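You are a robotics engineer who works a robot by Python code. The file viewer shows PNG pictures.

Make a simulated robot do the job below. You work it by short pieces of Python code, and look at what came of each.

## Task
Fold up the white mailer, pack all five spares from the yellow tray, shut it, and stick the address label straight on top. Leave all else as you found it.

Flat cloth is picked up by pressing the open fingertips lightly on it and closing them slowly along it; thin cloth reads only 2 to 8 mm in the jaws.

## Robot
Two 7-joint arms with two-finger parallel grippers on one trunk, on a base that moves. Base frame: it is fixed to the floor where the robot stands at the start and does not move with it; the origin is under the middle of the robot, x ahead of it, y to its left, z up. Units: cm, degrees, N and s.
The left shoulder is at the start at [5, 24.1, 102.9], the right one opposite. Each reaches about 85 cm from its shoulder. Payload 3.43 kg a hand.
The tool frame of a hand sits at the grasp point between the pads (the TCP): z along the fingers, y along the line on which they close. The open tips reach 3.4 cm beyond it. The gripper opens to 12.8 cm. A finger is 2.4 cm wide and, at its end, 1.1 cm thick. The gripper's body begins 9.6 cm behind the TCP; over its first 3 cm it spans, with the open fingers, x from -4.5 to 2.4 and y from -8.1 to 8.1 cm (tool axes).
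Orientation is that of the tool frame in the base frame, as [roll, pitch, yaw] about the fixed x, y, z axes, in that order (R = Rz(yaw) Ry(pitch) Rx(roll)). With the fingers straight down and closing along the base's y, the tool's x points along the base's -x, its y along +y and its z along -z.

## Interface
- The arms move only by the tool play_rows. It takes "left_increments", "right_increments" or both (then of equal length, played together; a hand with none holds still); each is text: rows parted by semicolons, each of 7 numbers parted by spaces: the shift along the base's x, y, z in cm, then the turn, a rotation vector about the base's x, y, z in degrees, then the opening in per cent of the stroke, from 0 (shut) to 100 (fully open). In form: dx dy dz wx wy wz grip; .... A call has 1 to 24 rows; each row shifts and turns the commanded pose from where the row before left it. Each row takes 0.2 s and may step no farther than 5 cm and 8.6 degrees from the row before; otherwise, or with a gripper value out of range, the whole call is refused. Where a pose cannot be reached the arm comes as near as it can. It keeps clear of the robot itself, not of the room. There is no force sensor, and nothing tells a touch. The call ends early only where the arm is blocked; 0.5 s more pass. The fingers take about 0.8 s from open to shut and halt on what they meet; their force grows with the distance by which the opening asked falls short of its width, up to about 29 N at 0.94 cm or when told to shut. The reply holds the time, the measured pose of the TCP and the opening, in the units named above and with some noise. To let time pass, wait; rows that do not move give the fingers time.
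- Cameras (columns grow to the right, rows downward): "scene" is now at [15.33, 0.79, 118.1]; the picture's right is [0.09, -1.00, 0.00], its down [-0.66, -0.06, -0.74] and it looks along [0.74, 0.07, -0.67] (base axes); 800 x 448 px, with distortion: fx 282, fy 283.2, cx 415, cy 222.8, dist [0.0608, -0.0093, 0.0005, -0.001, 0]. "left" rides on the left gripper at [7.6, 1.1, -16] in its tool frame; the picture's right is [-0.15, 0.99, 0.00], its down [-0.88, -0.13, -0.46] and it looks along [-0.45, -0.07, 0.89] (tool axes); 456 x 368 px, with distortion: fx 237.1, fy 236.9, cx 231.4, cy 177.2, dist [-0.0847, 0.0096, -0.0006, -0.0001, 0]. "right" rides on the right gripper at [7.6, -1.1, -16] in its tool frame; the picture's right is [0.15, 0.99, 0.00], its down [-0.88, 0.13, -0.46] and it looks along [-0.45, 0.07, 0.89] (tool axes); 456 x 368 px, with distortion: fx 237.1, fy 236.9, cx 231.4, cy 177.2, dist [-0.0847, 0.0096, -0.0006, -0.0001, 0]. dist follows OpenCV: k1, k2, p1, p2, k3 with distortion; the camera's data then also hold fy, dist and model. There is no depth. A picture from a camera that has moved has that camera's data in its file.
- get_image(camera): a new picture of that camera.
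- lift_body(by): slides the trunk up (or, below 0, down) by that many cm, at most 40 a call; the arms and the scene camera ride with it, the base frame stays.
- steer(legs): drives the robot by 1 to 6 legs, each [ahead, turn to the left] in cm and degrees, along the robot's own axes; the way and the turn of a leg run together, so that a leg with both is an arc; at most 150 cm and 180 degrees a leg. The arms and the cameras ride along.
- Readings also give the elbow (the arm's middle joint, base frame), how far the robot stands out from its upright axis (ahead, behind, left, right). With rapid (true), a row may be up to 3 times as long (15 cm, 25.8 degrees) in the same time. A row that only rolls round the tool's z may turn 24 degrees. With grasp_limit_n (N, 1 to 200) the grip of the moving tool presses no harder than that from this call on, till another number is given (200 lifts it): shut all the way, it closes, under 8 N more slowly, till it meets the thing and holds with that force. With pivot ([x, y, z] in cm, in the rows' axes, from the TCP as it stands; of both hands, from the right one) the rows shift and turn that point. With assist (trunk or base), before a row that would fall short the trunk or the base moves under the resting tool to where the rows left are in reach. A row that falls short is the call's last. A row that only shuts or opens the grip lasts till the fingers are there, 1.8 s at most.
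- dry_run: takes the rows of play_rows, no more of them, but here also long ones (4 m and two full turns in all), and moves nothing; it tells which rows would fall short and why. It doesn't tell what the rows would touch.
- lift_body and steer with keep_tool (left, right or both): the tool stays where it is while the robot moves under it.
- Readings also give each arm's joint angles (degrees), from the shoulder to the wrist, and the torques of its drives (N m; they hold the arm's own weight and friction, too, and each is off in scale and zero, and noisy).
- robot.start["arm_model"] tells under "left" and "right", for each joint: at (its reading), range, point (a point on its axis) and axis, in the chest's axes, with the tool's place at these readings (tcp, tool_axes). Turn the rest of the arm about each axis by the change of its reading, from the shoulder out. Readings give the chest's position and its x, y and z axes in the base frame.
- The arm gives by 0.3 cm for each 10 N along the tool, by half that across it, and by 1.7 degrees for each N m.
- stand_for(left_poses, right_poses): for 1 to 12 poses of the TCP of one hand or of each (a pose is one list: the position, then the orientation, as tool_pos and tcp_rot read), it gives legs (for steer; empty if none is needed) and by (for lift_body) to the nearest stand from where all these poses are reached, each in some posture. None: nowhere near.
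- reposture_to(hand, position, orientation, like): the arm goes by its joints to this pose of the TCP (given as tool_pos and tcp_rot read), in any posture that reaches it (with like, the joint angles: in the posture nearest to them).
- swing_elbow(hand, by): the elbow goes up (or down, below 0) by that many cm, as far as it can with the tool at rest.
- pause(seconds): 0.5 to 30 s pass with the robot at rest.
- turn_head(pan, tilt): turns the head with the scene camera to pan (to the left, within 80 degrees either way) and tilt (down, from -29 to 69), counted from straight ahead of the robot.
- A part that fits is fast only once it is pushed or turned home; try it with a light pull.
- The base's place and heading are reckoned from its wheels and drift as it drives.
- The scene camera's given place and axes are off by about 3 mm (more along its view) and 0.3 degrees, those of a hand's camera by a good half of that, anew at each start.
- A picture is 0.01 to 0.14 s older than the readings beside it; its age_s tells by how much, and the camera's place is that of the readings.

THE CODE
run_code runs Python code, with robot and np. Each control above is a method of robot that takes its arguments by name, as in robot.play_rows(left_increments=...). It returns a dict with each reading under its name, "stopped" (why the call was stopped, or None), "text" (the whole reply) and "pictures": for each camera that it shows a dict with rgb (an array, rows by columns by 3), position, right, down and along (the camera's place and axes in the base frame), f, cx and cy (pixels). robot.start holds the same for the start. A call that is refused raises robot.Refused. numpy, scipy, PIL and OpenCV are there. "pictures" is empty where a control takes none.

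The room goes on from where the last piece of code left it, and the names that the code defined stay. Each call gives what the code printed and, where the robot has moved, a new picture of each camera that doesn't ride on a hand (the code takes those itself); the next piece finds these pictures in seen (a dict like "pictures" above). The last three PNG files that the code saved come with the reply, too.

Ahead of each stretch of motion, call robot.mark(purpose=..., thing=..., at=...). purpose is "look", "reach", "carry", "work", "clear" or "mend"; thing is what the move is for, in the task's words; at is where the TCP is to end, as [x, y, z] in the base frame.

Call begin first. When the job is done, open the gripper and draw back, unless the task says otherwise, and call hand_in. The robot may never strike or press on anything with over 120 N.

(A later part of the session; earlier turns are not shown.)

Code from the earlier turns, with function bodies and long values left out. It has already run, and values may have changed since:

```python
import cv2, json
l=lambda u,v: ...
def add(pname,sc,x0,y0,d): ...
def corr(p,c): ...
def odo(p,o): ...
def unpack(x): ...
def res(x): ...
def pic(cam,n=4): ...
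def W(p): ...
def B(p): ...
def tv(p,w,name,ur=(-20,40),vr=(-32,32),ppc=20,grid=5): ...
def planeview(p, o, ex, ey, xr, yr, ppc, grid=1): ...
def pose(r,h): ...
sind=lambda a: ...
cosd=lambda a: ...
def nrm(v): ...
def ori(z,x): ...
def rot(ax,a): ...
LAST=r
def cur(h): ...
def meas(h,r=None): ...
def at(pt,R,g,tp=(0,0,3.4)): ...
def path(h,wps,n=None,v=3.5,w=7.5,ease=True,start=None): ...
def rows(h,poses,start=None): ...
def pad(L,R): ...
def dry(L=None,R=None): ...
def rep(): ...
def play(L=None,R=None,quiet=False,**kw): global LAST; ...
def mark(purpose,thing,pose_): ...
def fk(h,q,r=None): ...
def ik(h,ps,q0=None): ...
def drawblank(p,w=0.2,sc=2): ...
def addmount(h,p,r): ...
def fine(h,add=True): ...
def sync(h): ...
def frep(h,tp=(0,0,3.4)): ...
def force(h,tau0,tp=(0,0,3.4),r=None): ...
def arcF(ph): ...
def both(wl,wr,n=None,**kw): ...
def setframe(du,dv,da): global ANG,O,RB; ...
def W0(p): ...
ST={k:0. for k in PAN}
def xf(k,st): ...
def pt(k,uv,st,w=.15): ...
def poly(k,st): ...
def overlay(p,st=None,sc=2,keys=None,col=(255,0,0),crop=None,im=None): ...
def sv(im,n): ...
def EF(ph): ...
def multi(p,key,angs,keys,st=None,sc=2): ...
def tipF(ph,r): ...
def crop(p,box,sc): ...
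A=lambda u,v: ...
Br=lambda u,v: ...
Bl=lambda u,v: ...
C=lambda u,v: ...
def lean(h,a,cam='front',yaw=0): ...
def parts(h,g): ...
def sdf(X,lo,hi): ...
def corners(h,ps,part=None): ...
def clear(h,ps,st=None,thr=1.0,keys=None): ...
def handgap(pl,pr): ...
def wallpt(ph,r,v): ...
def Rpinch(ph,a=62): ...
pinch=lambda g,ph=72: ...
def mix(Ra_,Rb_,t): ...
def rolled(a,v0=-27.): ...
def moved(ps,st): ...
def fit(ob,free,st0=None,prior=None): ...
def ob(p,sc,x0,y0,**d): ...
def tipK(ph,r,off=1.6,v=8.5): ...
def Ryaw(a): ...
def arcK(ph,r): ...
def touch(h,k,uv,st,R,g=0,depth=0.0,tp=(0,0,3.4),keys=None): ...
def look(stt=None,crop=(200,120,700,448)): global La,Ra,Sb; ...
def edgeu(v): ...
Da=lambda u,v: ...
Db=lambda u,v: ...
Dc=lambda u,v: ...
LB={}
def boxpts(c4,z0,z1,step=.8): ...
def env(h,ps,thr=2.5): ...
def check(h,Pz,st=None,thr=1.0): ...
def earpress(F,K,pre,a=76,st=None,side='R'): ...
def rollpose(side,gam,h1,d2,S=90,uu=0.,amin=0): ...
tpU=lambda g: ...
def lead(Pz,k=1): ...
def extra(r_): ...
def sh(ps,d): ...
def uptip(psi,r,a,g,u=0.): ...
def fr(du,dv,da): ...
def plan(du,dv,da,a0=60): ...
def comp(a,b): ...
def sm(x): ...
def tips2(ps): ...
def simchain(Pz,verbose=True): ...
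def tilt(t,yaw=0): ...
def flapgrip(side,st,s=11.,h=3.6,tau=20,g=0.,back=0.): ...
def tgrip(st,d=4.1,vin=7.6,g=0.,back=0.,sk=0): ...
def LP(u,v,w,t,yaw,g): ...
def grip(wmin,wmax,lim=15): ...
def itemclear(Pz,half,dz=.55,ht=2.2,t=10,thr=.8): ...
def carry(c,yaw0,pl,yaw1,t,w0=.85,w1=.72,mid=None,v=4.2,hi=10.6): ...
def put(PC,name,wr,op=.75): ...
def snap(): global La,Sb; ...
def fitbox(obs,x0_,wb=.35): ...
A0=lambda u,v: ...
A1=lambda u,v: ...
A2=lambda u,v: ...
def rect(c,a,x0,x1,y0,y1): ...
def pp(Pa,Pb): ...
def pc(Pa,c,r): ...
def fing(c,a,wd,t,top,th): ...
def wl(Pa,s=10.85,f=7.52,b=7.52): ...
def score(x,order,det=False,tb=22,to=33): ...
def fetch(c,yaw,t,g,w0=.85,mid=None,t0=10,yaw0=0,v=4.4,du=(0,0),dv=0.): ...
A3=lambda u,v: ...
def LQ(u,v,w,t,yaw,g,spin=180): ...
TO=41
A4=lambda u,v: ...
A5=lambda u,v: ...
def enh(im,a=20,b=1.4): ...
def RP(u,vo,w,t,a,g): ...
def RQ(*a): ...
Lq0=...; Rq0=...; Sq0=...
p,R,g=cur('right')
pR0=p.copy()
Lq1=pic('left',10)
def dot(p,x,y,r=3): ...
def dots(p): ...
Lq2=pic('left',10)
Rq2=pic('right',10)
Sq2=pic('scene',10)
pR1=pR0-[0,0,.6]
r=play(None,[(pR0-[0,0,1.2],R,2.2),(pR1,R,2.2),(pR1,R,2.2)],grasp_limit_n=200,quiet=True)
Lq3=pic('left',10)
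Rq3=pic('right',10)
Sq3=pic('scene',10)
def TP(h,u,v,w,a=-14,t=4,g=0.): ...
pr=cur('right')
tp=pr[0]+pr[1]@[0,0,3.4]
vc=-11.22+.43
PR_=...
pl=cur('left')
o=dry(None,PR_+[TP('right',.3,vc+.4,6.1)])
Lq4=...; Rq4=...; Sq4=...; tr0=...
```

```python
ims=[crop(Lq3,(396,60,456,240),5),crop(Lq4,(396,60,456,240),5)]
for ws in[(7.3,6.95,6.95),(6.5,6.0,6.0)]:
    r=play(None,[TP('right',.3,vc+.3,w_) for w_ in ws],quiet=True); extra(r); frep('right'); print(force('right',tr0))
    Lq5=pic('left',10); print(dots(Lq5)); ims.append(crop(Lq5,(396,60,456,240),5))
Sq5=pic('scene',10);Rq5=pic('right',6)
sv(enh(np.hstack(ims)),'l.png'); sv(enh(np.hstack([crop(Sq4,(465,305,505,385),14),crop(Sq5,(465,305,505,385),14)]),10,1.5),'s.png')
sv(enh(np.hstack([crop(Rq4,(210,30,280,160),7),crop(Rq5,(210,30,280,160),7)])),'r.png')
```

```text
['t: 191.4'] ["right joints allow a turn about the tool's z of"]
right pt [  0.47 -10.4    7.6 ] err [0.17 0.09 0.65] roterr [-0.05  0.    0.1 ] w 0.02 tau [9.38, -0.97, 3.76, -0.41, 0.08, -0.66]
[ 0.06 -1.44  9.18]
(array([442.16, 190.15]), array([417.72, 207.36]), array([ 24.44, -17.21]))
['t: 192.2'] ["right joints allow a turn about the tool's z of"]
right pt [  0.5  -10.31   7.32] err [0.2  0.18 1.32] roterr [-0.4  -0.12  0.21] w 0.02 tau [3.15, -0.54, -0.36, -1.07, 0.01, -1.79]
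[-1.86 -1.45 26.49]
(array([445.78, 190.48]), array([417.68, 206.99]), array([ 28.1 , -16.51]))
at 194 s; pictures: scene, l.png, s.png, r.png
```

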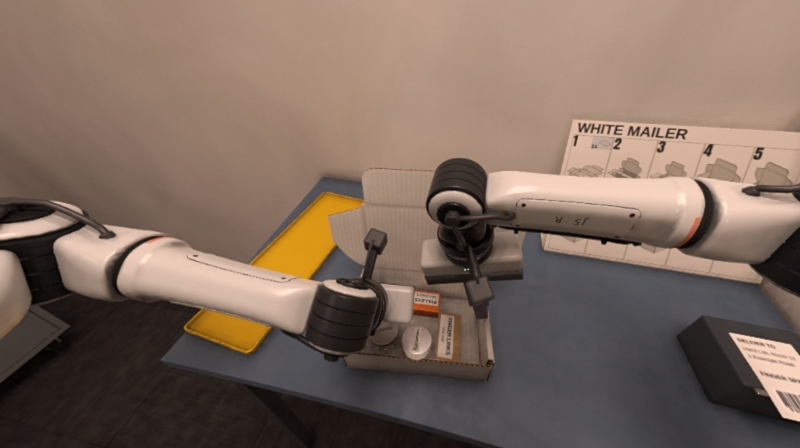

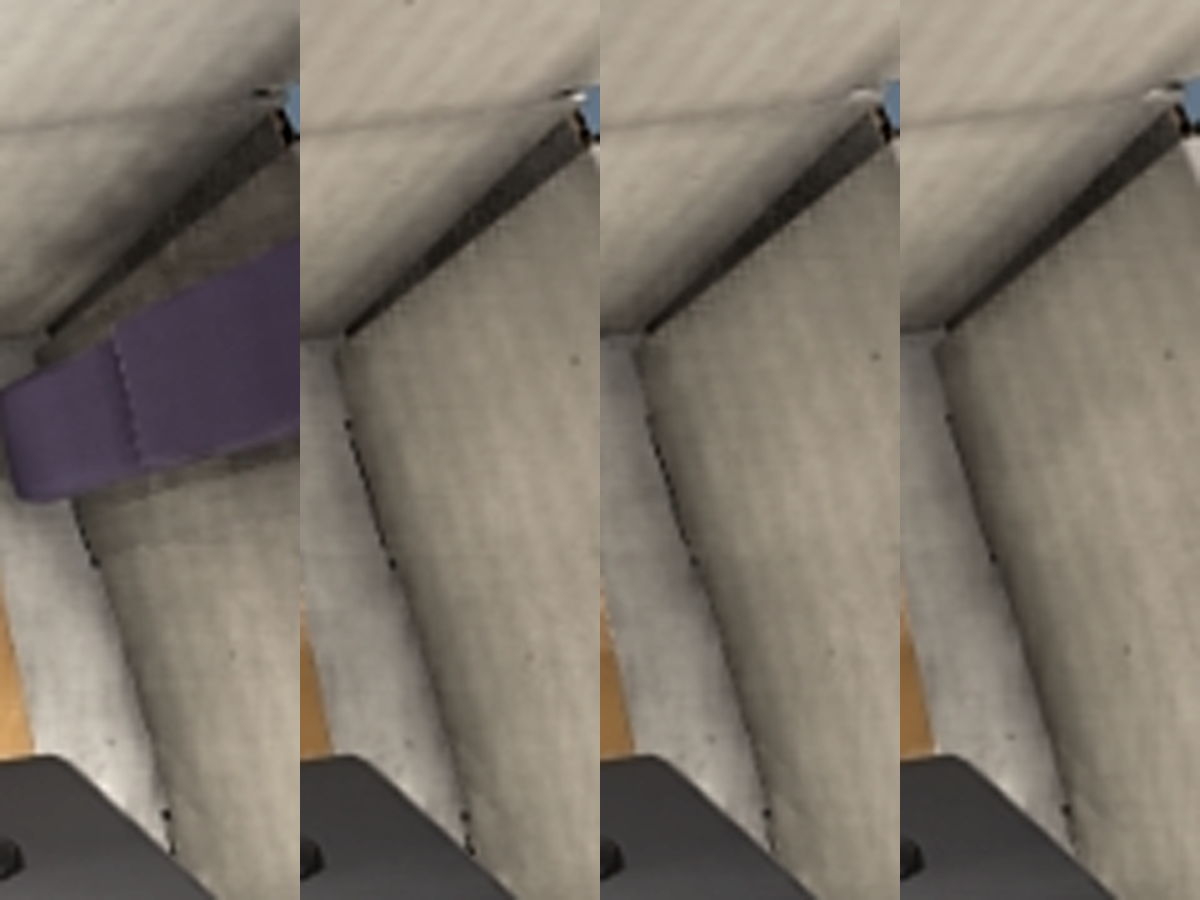

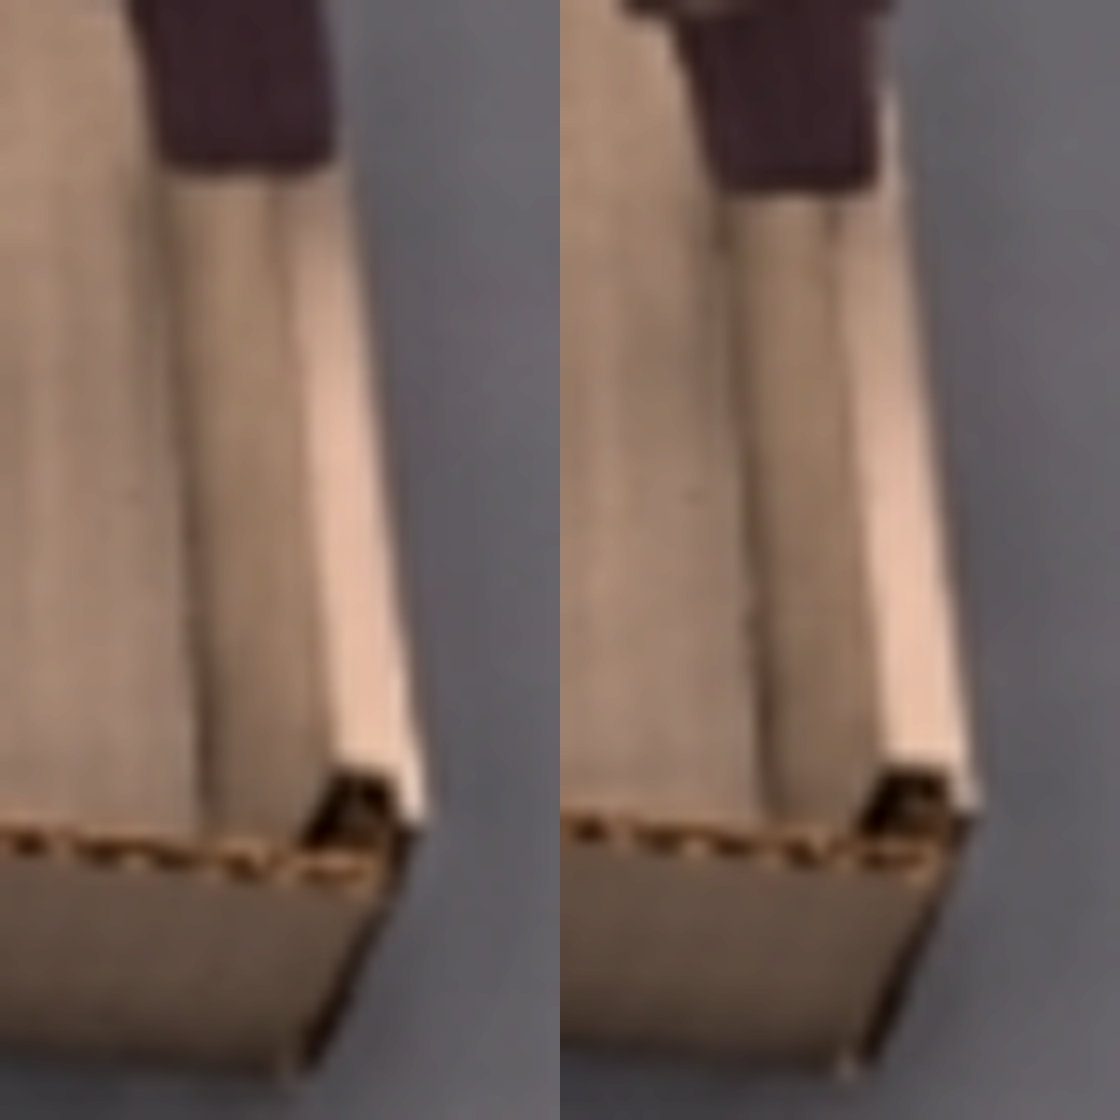

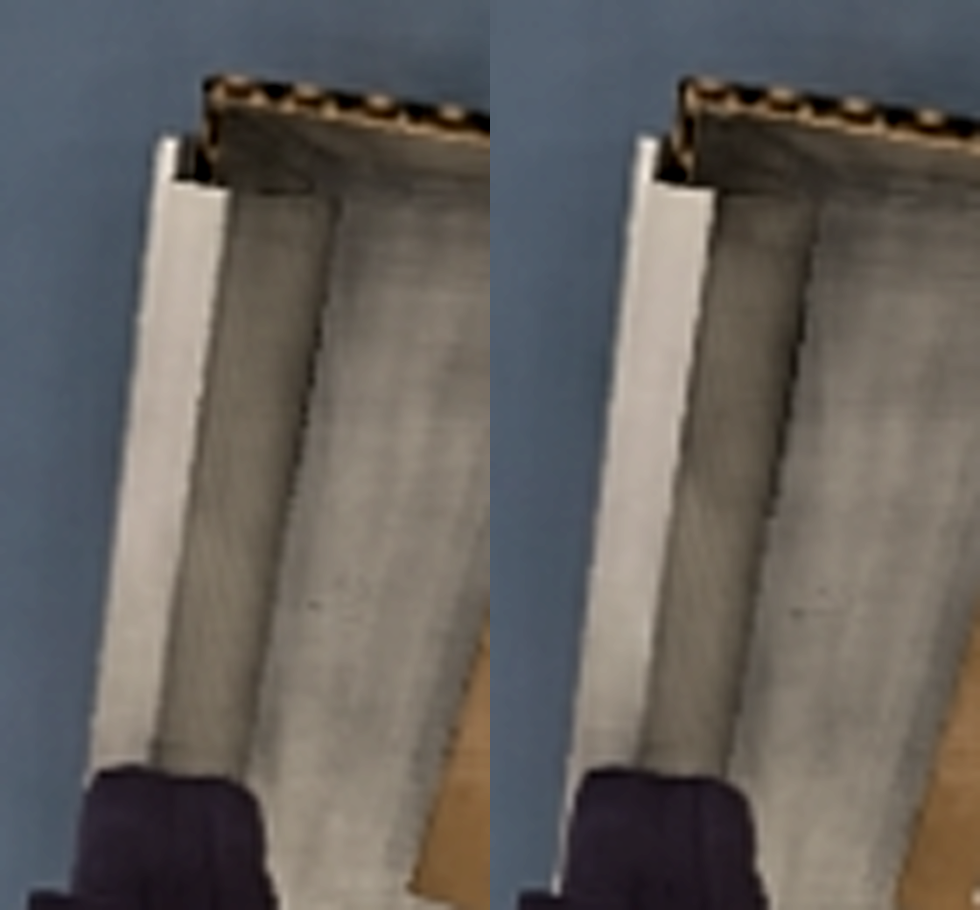

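```python
PR_=[TP('right',.3,vc+.3,7.2),TP('right',.3,vc+.1,8.8,-12),TP('right',.3,vc-1.,10.5,-6)]
mark('clear','top of the right inner wall',PR_[-1]); play(None,PR_,quiet=True); frep('right')
Lq6=pic('left',16); Sq6=pic('scene',10); Rq6=pic('right',6)
ims=[crop(p_,(396,60,456,240),6) for p_ in(Lq0,Lq4,Lq5,Lq6)]
sv(enh(np.hstack(ims),40,1.9),'l.png'); sv(enh(np.hstack([crop(p_,(465,305,505,385),12) for p_ in(Sq4,Sq5,Sq6)]),10,1.5),'s.png')
```

```text
right pt [  0.63 -11.67  10.48] err [ 0.33  0.12 -0.02] roterr [-0.49  0.02  0.01] w 0.02 tau [12.38, -0.28, 6.0, 0.07, -0.18, 0.03]
at 195 s; pictures: scene, l.png, s.png
```

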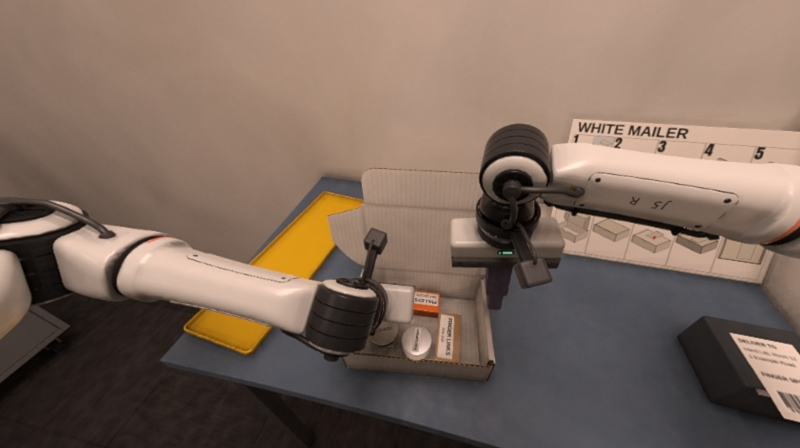

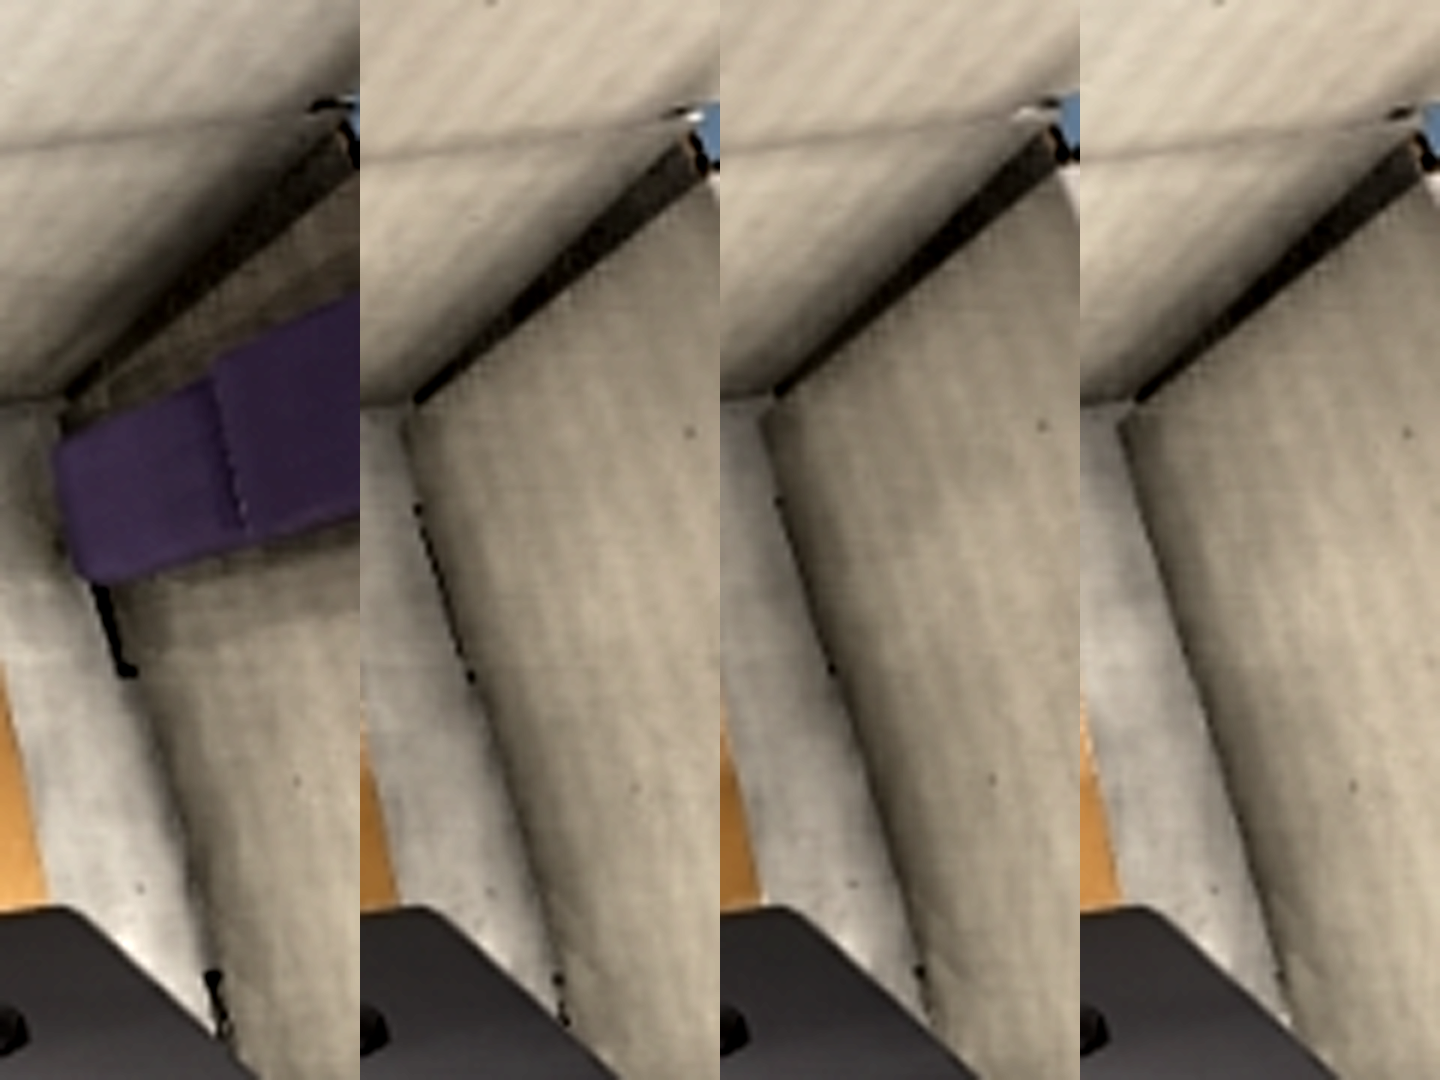

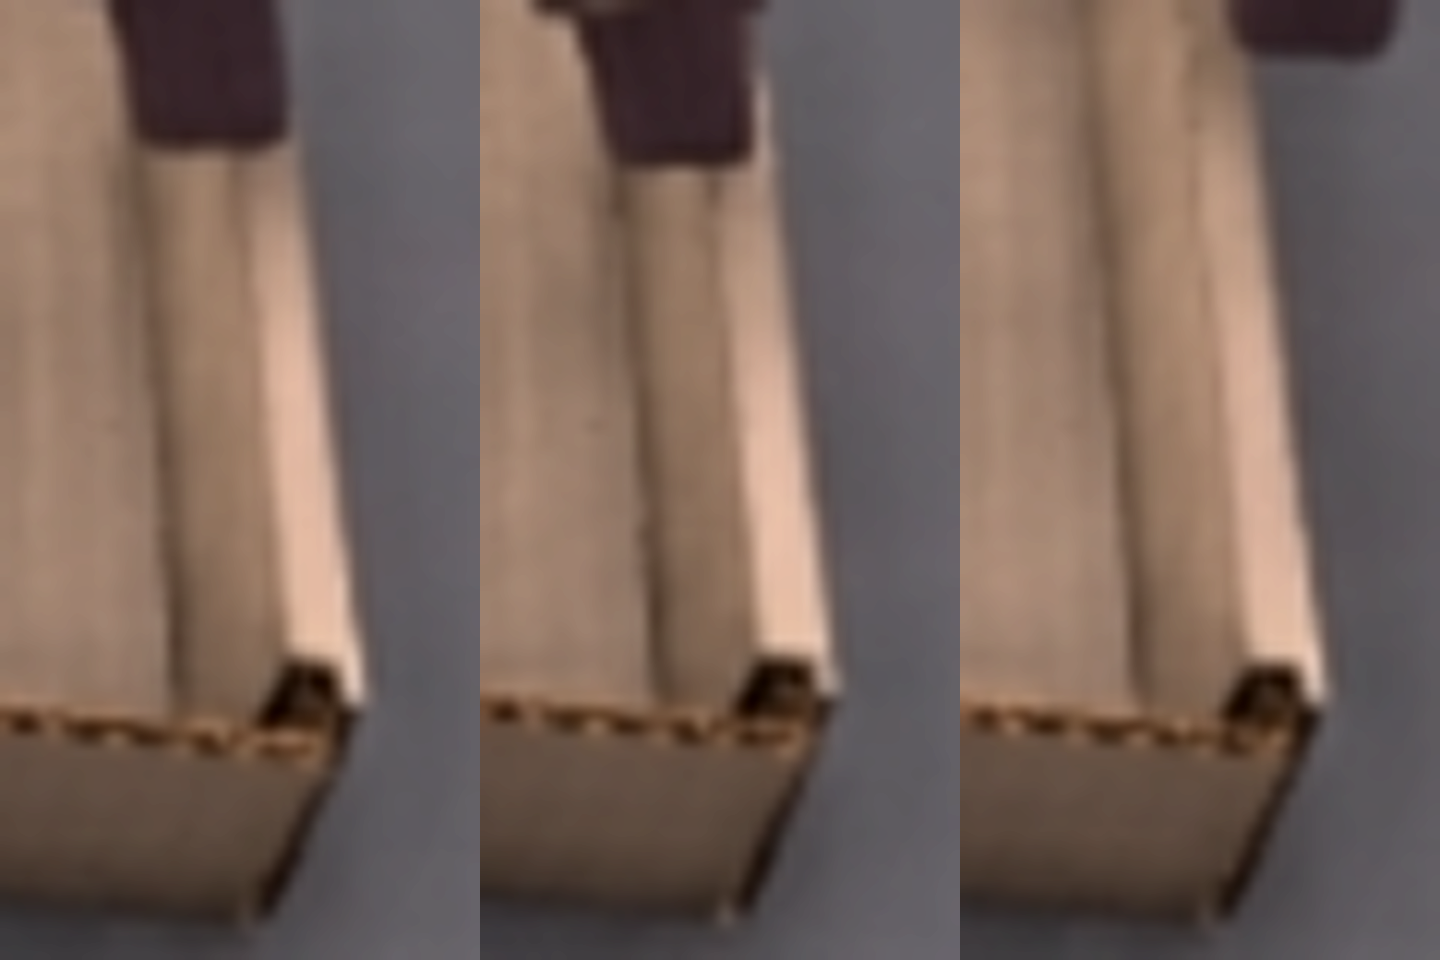

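```python
sv(np.vstack([tv(Lq6,2.6,None,(-3,10),(-13,13),40),tv(Rq6,2.6,None,(-9,9),(-13,13),40)]),'l.png')
sv(enh(crop(Rq6,(330,60,456,220),7)),'r.png')
```

```text
at 195 s; pictures: l.png, r.png
```

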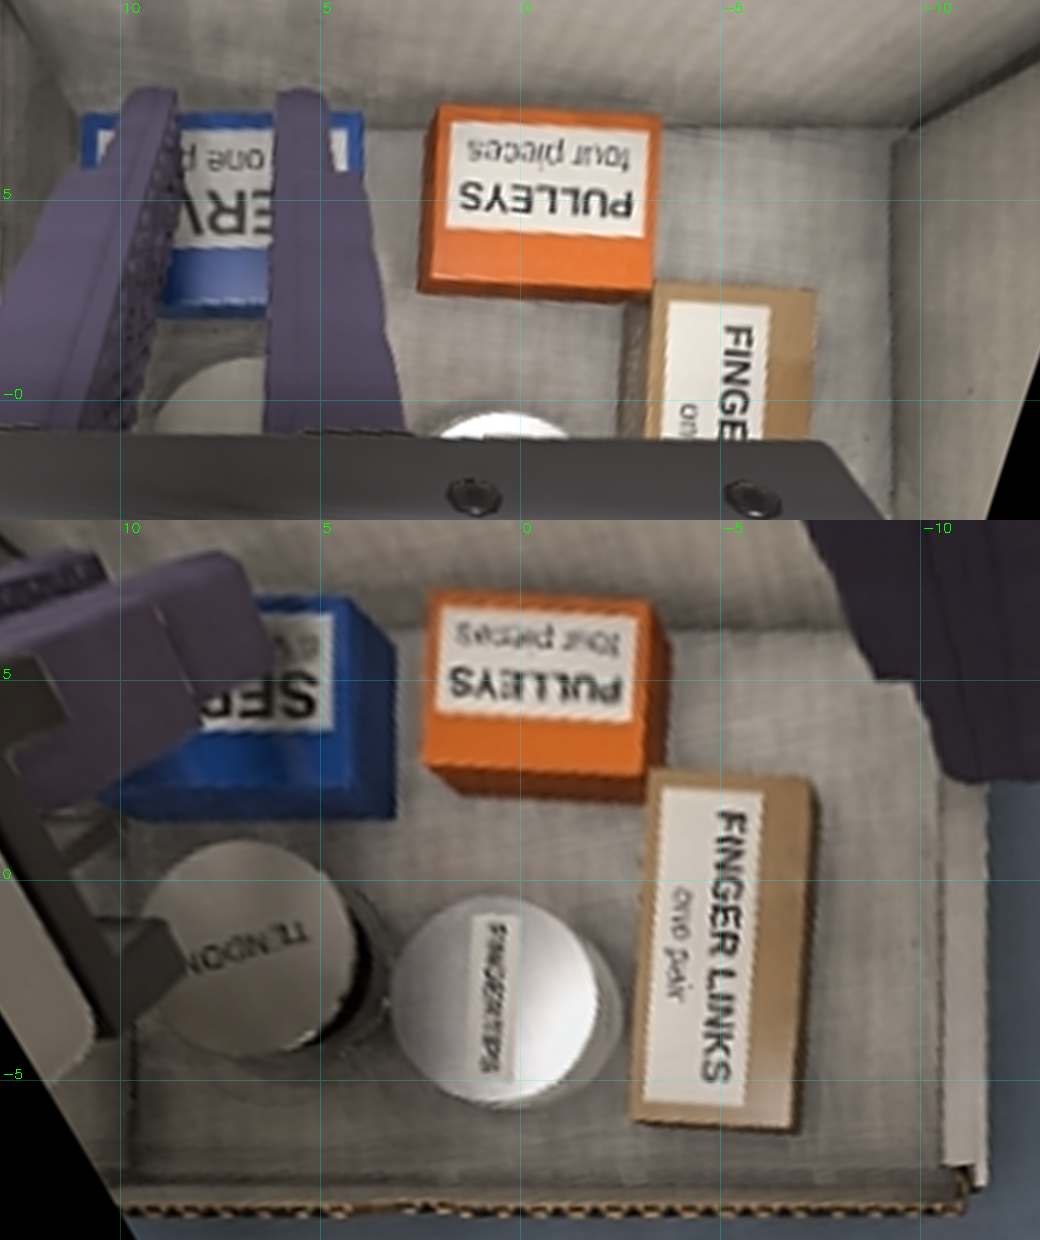

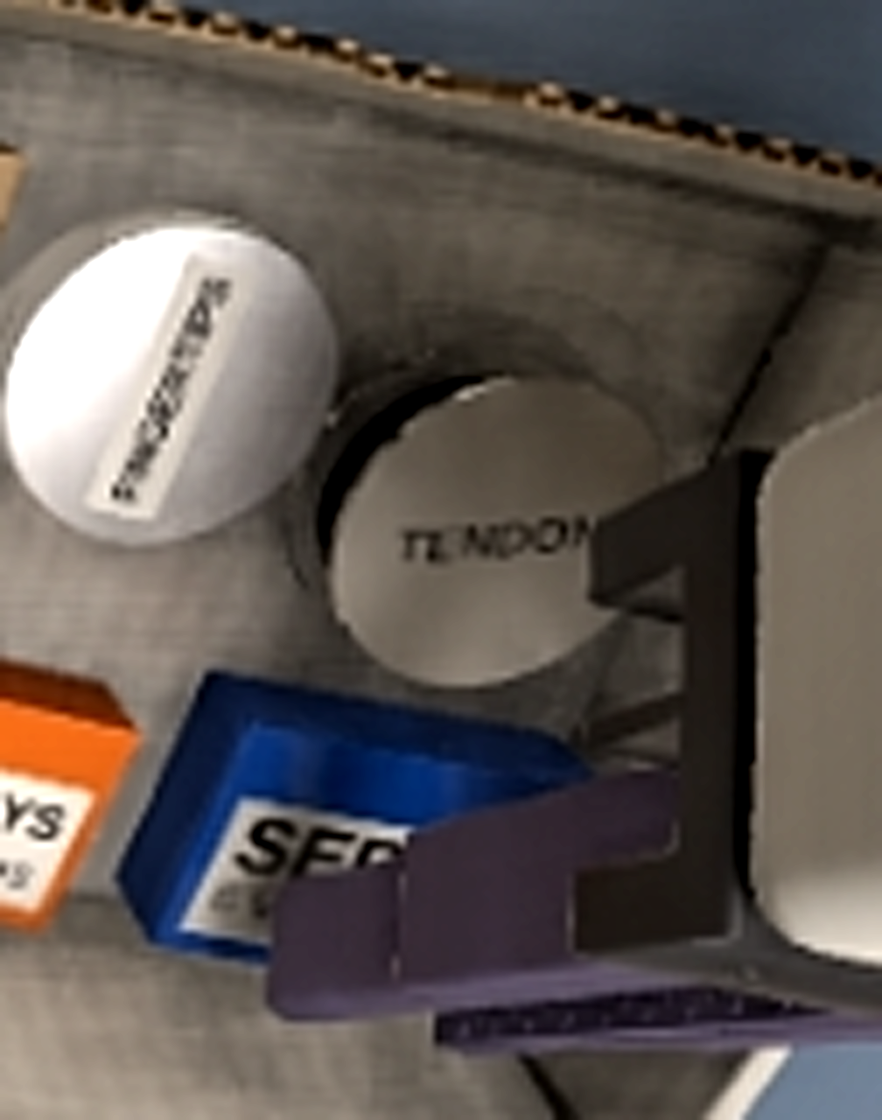

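```python
PL_=[LQ(5.8,7.4,3.5,TO,0,2.),LQ(5.8,7.4,3.02,TO,0,2.),LQ(5.8,7.2,3.0,TO,0,2.),LQ(5.8,6.6,3.0,TO,0,2.),LQ(5.8,6.05,3.0,TO,0,2.)]
mark('mend','blue servo box (spare)',PL_[-1]); play(PL_,quiet=True,grasp_limit_n=200); frep('left')
Lq7=pic('left',8); Rq7=pic('right',6)
sv(np.vstack([tv(Lq7,2.6,None,(-3,10),(-13,13),40),tv(Rq7,2.6,None,(-9,9),(-13,13),40)]),'l.png')
```

```text
left pt [5.86 6.25 3.38] err [ 0.03 -0.05  0.26] roterr [ 0.26 -0.3  -0.41] w 1.99 tau [7.3, -2.68, 4.02, 1.39, 0.02, -0.93]
at 197 s; pictures: scene, l.png
```

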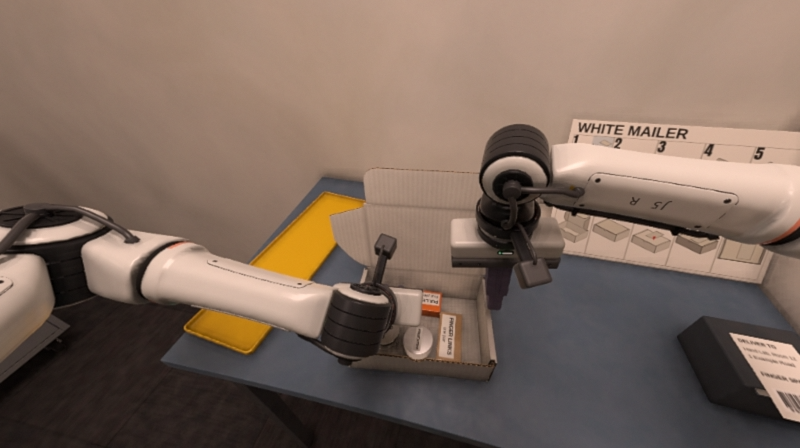

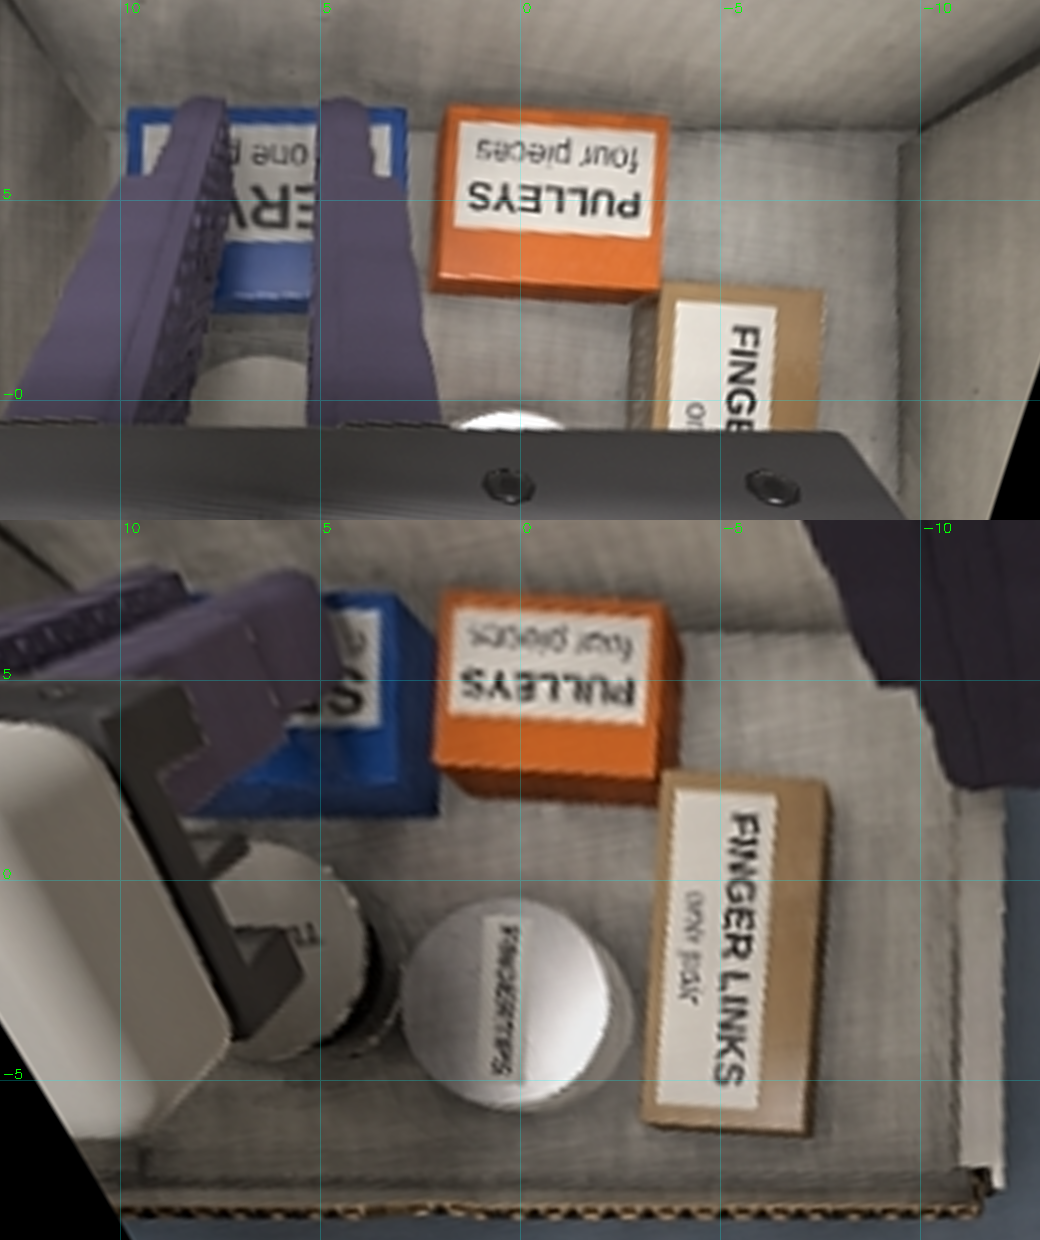

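```python
for nm,q,w_ in[('flBL',(393,312),.28)]: pass
Sb=pic('scene',6); sv(overlay(Sb,None,3,crop=(200,120,700,448)),'s.png')
for tau in(0,5):
  for lm in(42,48,54):
    sts=[dict(K=84,lid=l_,DL=d_,DR=d_) for l_,d_ in[(-1,0),(-1,30),(-1,60),(-1,96),(15,96),(30,96),(lm,96)]]
    kw=dict(s=9,h=3.8,tau=tau)
    TL=[flapgrip('L',sts[0],back=8,**kw)]+[flapgrip('L',s_,**kw) for s_ in sts]+[flapgrip('L',sts[-1],back=5,**kw)]
    TR=[flapgrip('R',sts[0],back=8,**kw)]+[flapgrip('R',s_,**kw) for s_ in sts]+[flapgrip('R',sts[-1],back=5,**kw)]
    print(tau,lm,end=' '); dry(TL,TR)
```

```text
0 42 left hand would fall short: row 9 (row 9: joint 4 at its end (1 is at the shoulder); short by 1.1 cm and 0.0 degrees; the last pose is in reach with the trunk moved by -5.0 cm; with assist the robot looks for a place from which the rows are in reach)
0 48 left hand would fall short: row 9 (row 9: joint 4 at its end (1 is at the shoulder); short by 4.6 cm and 0.0 degrees; the last pose is in reach with the trunk moved by -15.0 cm; with assist the robot looks for a place from which the rows are in reach)
right hand would fall short: row 9 (row 9: joint 4 at its end (1 is at the shoulder); short by 0.7 cm and 0.0 degrees; the last pose is in reach with the trunk moved by -5.0 cm; with assist the robot looks for a place from which the rows are in reach)
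0 54 left hand would fall short: row 8, 9 (row 8: joint 4 at its end (1 is at the shoulder); short by 0.8 cm and 4.0 degrees; the last pose is in reach with the trunk moved by -20.0 cm; with assist the robot looks for a place from which the rows are in reach)
right hand would fall short: row 9 (row 9: joint 4 at its end (1 is at the shoulder); short by 2.6 cm and 0.0 degrees; the last pose is in reach with the trunk moved by 5.0 cm; with assist the robot looks for a place from which the rows are in reach)
5 42 left hand would fall short: row 9 (row 9: joint 4 at its end (1 is at the shoulder); short by 3.7 cm and 0.0 degrees; the last pose is in reach with the trunk moved by -10.0 cm; with assist the robot looks for a place from which the rows are in reach)
5 48 left hand would fall short: row 8, 9 (row 8: joint 4 at its end (1 is at the shoulder); short by 0.5 cm and 2.0 degrees; the last pose is in reach with the trunk moved by -20.0 cm; with assist the robot looks for a place from which the rows are in reach)
right hand would fall short: row 9 (row 9: joint 4 at its end (1 is at the shoulder); short by 2.1 cm and 0.0 degrees; the last pose is in reach with the trunk moved by 5.0 cm; with assist the robot looks for a place from which the rows are in reach)
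5 54 left hand would fall short: row 8, 9 (row 8: joint 4 at its end (1 is at the shoulder); short by 1.6 cm and 7.0 degrees; the last pose is in reach with the trunk moved by -25.0 cm; with assist the robot looks for a place from which the rows are in reach)
right hand would fall short: row 9 (row 9: joint 4 at its end (1 is at the shoulder); short by 2.9 cm and 0.0 degrees; the last pose is in reach with the trunk moved by -20.0 cm; with assist the robot looks for a place from which the rows are in reach)
at 197 s; pictures: scene, s.png
```

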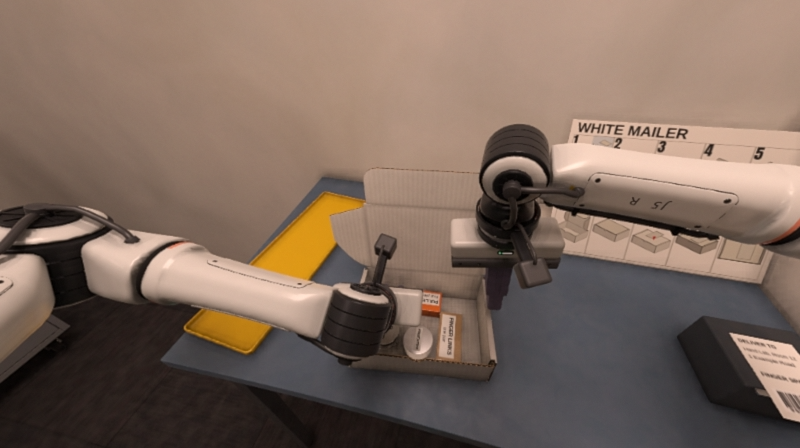

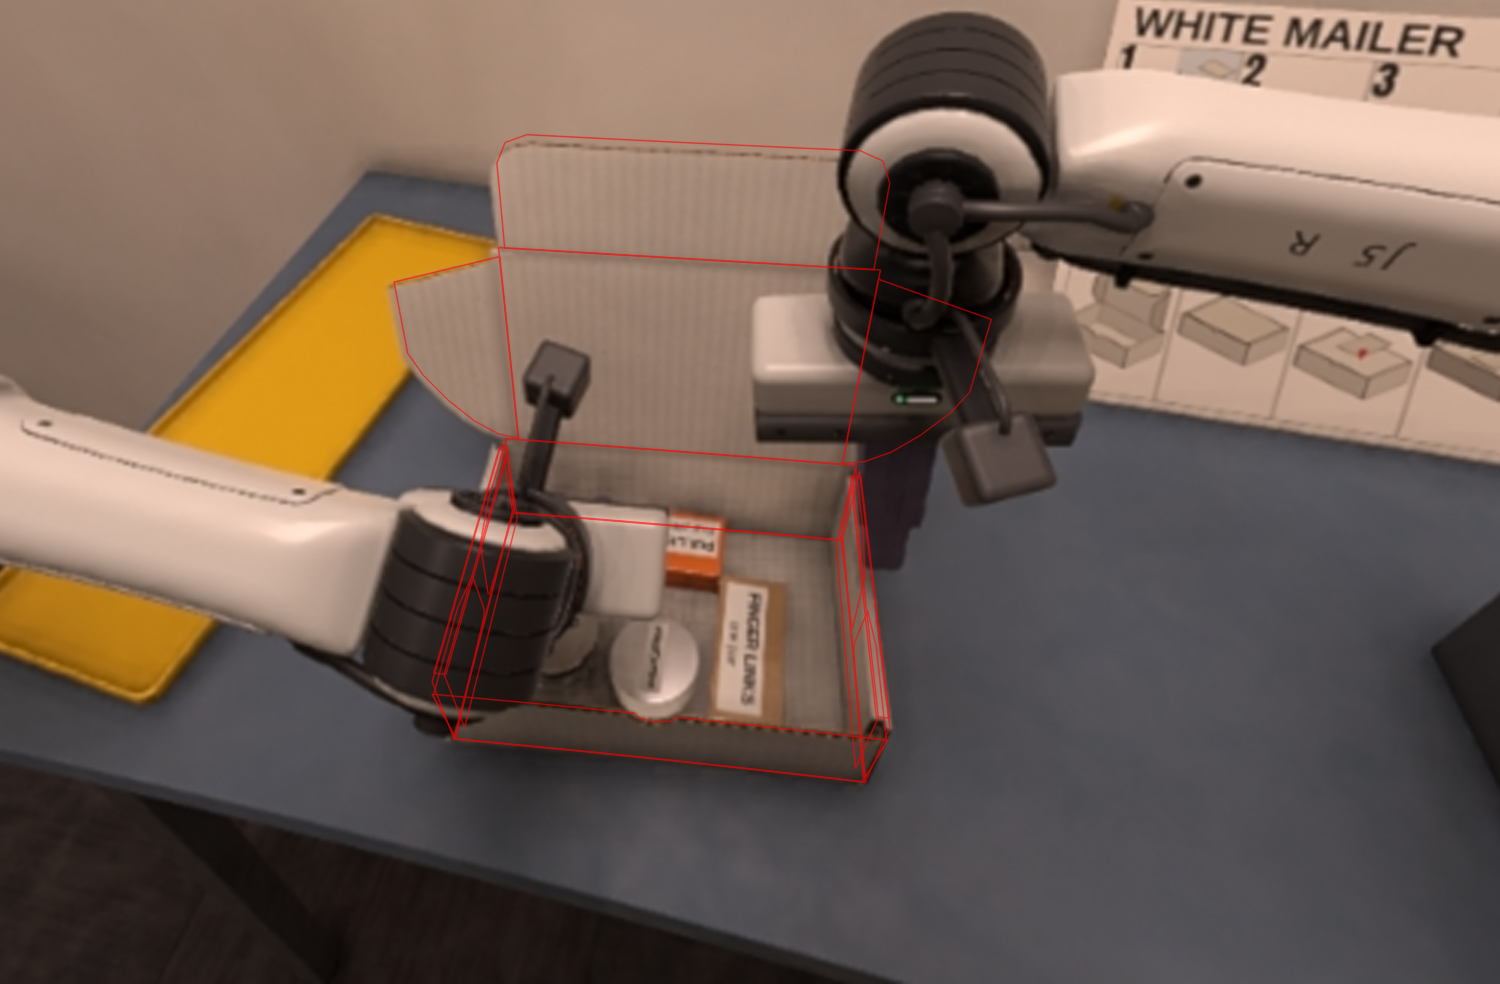

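```python
LBb={k:B(v) for k,v in LB.items()}; print({k:v.round(1) for k,v in LBb.items()})
fc=(LBb['FL']+LBb['FR'])/2; bc=(LBb['BL']+LBb['BR'])/2; ya=np.degrees(np.arctan2(*(bc-fc)[[1,0]])); print(fc,ya)
def LH(pt_,yaw,slope,cam,g=3.):
    z=np.array([cosd(yaw)*cosd(slope),sind(yaw)*cosd(slope),-sind(slope)]); x=cam*np.array([-sind(yaw),cosd(yaw),0])
    return at(pt_,ori(z,x),g)
def t1(h,Pz,back=0):
    o=robot.dry_run(**{h+'_increments':'; '.join(rows(h,[sh(p_,(back,0,0)) for p_ in Pz]))}); return o['text'][:175]
for back in(0,7,14,20):
  for cam in(1,-1):
    for rel in(0,25):
        pick=[LH(fc+[-5,0,8],ya+rel,35,cam),LH(fc+[-3,0,0],ya+rel,0,cam),LH(fc+[1.5,0,0],ya+rel,0,cam),LH(fc+[-4,3,5],ya+rel,0,cam),LH((-5,-25,14),rel,5,cam),LH((-4.3,0,9.3),rel,8,cam),LH((-9,0,10),rel,8,cam)]
        print(back,cam,rel,t1('right',pick,back))
```

```text
{'FL': array([-10.1, -46.8,   7.2]), 'FR': array([-11.1, -54.3,   7.4]), 'BL': array([  1.3, -48.3,   7.3]), 'BR': array([  0.3, -55.8,   7.4]), 'dFL': array([ -6.7, -45. ,   7.3]), 'dBL': array([  4. , -46.5,   7.2]), 'dFR': array([ -7.9, -56.8,   7. ]), 'bFL': array([ -6.6, -45.1,   0.4])}
[-10.59 -50.55   7.34] -7.5376880358052984
0 1 0 right hand would fall short: row 1, 2, 3, 4, 5, 6, 7 (row 1: joint 4 at its end (1 is at the shoulder); short by 27.7 cm and 70.0 degrees; no clear posture reaches the last po
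0 1 25 right hand would fall short: row 1, 2, 3, 4, 5, 6, 7 (row 1: joint 4 at its end (1 is at the shoulder); short by 25.1 cm and 51.0 degrees; no clear posture reaches the last po
0 -1 0 right hand would fall short: row 1, 2, 3, 4, 5, 6, 7 (row 1: joint 4 at its end (1 is at the shoulder); short by 26.6 cm and 56.0 degrees; no clear posture reaches the last po
0 -1 25 right hand would fall short: row 1, 2, 3, 4, 5, 6, 7 (row 1: joint 4 at its end (1 is at the shoulder); short by 29.3 cm and 75.0 degrees; no clear posture reaches the last po
7 1 0 right hand would fall short: row 1, 2, 3, 4, 5, 6, 7 (row 1: joint 4 at its end (1 is at the shoulder); short by 22.5 cm and 61.0 degrees; no clear posture reaches the last po
7 1 25 right hand would fall short: row 2, 3, 4, 5, 6, 7 (row 2: joint 2, 7 at its end (1 is at the shoulder); short by 4.4 cm and 16.0 degrees; no clear posture reaches the last pos
7 -1 0 right hand would fall short: row 1, 2, 3, 4, 5, 6, 7 (row 1: joint 4 at its end (1 is at the shoulder); short by 22.2 cm and 51.0 degrees; no clear posture reaches the last po
7 -1 25 right hand would fall short: row 1, 2, 3, 4, 5, 6, 7 (row 1: joint 4 at its end (1 is at the shoulder); short by 25.4 cm and 69.0 degrees; the last pose is in reach with the t
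14 1 0 right hand would fall short: row 2, 3, 4, 5, 6, 7 (row 2: joint 2, 3, 5 at its end (1 is at the shoulder); short by 3.8 cm and 13.0 degrees; the last pose is in reach with the
14 1 25 right hand would fall short: row 2, 3, 4, 5, 6, 7 (row 2: joint 2, 7 at its end (1 is at the shoulder); short by 2.6 cm and 9.0 degrees; another posture of the arm reaches the
14 -1 0 right hand would fall short: row 1, 2, 3, 4, 5, 6 (row 1: joint 4 at its end (1 is at the shoulder); short by 16.6 cm and 40.0 degrees; another posture of the arm reaches the 
14 -1 25 right hand would fall short: row 1, 2, 3, 4, 5, 6, 7 (row 1: joint 4 at its end (1 is at the shoulder); short by 20.1 cm and 57.0 degrees; another posture of the arm reaches t
20 1 0 right hand would fall short: row 2, 3, 4, 5, 6, 7 (row 2: joint 3, 5 at its end (1 is at the shoulder); short by 6.0 cm and 21.0 degrees; another posture of the arm reaches th
20 1 25 right hand would fall short: row 2, 3, 4, 5, 6, 7 (row 2: joint 2, 3, 7 at its end (1 is at the shoulder); short by 1.7 cm and 6.0 degrees; another posture of the arm reaches 
20 -1 0 right hand would fall short: row 1, 2, 3, 4, 5, 6, 7 (row 1: joint 3, 7 at its end (1 is at the shoulder); short by 10.3 cm and 25.0 degrees; another posture of the arm reache
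20 -1 25 right hand would fall short: row 1, 2, 3, 4, 5, 6, 7 (row 1: joint 7 at its end (1 is at the shoulder); short by 16.8 cm and 47.0 degrees; another posture of the arm reaches t
at 197 s; pictures: scene
```

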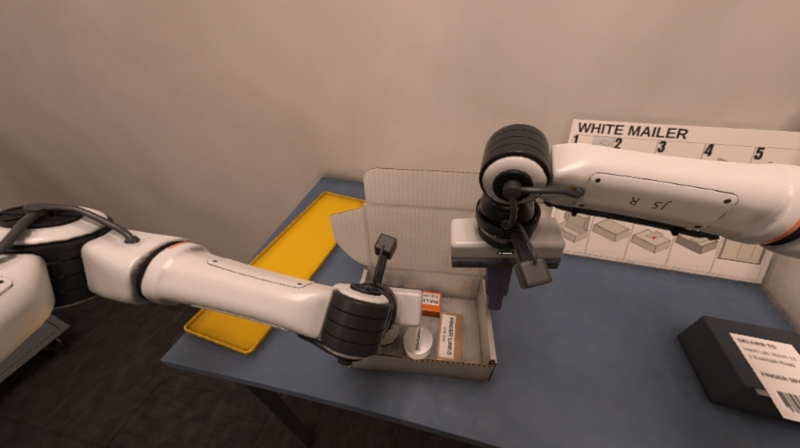

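```python
def seqB(side,lm,tau=0):
    sts=[dict(K=84,lid=l_,DL=d_,DR=d_) for l_,d_ in[(-1,0),(-1,30),(-1,60),(-1,96),(15,96),(30,96),(lm,96)]]
    kw=dict(s=9.5,h=3.8,tau=tau)
    return [flapgrip(side,sts[0],back=6,**kw)]+[flapgrip(side,s_,**kw) for s_ in sts]+[flapgrip(side,sts[-1],back=4.5,**kw)]
def seqC(lm):
    e=seqB('R',lm)[-1]; t0=tgrip(dict(K=84,lid=lm,T=0),back=5.5)
    return [(e[0]+[0,-6,1],mix(e[1],t0[1],.3),2.),(t0[0]+[0,-1,1],mix(e[1],t0[1],.7),2.),t0]+[tgrip(dict(K=84,lid=l_,T=t_),back=b_) for l_,t_,b_ in[(lm,0,0),(lm,45,0),(55,93,0),(75,93,0),(75,93,5)]]
for back in(3,5,7):
  for lm in(46,52):
    print(back,lm,'L',t1('left',seqB('L',lm),back)); print('     R',t1('right',seqB('R',lm)+seqC(lm),back))
```

```text
3 46 L every row is in reach
     R every row is in reach
3 52 L left hand would fall short: row 9 (row 9: joint 4 at its end (1 is at the shoulder); short by 2.4 cm and 0.0 degrees; the last pose is in reach with the trunk moved by -15.0 c
     R right hand would fall short: row 10, 11 (row 10: joint 4 at its end (1 is at the shoulder); short by 5.4 cm and 31.0 degrees; another posture of the arm reaches the last pose;
5 46 L every row is in reach
     R every row is in reach
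5 52 L every row is in reach
     R every row is in reach
7 46 L every row is in reach
     R every row is in reach
7 52 L every row is in reach
     R every row is in reach
at 197 s; pictures: scene
```

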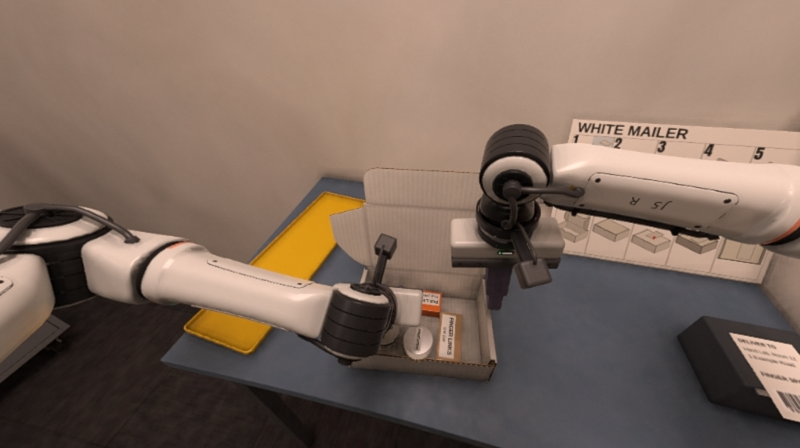

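```python
def TL_(u,v,w,a=-14,t=3,g=0.): return at(np.array([u,v,w])+[0,.2,0],rot((0,1,0),-t)@lean('left',a,'top'),g)
pl=cur('left'); e=TL_(0,10.55,8.25)
PL_=path('left',[LQ(5.3,6.3,5.,TO,0,2.),(np.array([1.5,8.,12.6]),mix(pl[1],e[1],.55),.5),(e[0]+[0,-.2,1.2],mix(pl[1],e[1],.9),0.),e],v=3.5,w=8.2)
ST.update(K=85,F=85,lid=-1)
RW=flapgrip('R',{},s=9.5,h=3.8,tau=0,back=7,g=3.)
pr=cur('right')
PR_=path('right',[(np.array([1.2,-15.5,20.]),mix(pr[1],RW[1],.35),1.),(np.array([5.,-16.,27.]),mix(pr[1],RW[1],.75),2.5),RW],v=4,w=8.2)
PL_,PR_=pad(PL_,PR_)
print(len(PL_),[handgap(a,b) for a,b in zip(PL_,PR_)]); check('left',PL_,None,1.5); check('right',PR_,None,2); o=dry(PL_,PR_)
```

```text
14 [5.1, 7.3, 8.4, 8.6, 8.8, 9.7, 9.4, 10.1, 10.8, 11.5, 11.0, 10.6, 9.5, 9.3]
left 12 {'f+:SL': 1.37, 'f-:SL': 1.44, 'f+:PL': 1.16, 'f-:PL': 1.24, 'f+:IL': 1.29, 'f-:IL': 1.37}
left 13 {'f+:SL': 0.77, 'f-:SL': 0.83, 'f+:PL': 0.54, 'f-:PL': 0.6, 'f+:IL': 0.67, 'f-:IL': 0.73}
every row is in reach
at 197 s; pictures: scene
```

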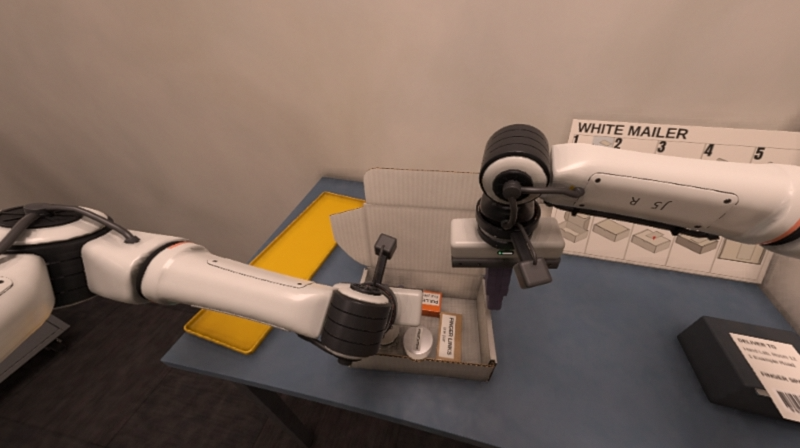

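```python
mark('reach','top of the left inner wall',TL_(0,10.55,7.6)); play(PL_,PR_); frep('left'); frep('right'); tl0=np.array(LAST['left_joint torques'])
Lp0=pic('left',10); Sp0=pic('scene',8); Rp0=pic('right',4)
sv(crop(Lp0,(0,0,456,280),3),'l.png'); sv(enh(crop(Sp0,(325,255,515,392),7),10,1.5),'s.png'); sv(overlay(Rp0),'r.png')
```

```text
left tcp [-0.16  9.68 11.45] err [ 0.02 -0.25 -0.09] rot err [ 0.11  0.48 -0.24] w 0.02 q [96.8, 23.2, -102.4, 104.2, -91.3, 92.6, -9.8] tau [12.67, -0.01, 6.27, -0.86, -0.24, 0.11, 0.22]
right tcp [ 10.65 -14.54  27.32] err [ 0.28 -0.09  0.09] rot err [-0.    0.3   0.18] w 2.97 q [106.6, 19.1, -92.5, 64.3, -72.5, 103.8, -43.2] tau [15.0, 0.08, 5.47, -1.51, 0.09, 0.05, 0.01]
left pt [-0.06 10.55  8.07] err [-0.06 -0.2  -0.18] roterr [ 0.07  0.44 -0.32] w 0.02 tau [12.67, -0.01, 6.27, -0.86, -0.24, 0.11]
right pt [ 10.27 -14.5   23.99] err [ 0.26 -0.05  0.14] roterr [-0.03  0.26  0.19] w 2.97 tau [15.0, 0.08, 5.47, -1.51, 0.09, 0.05]
at 200 s; pictures: scene, l.png, s.png, r.png
```

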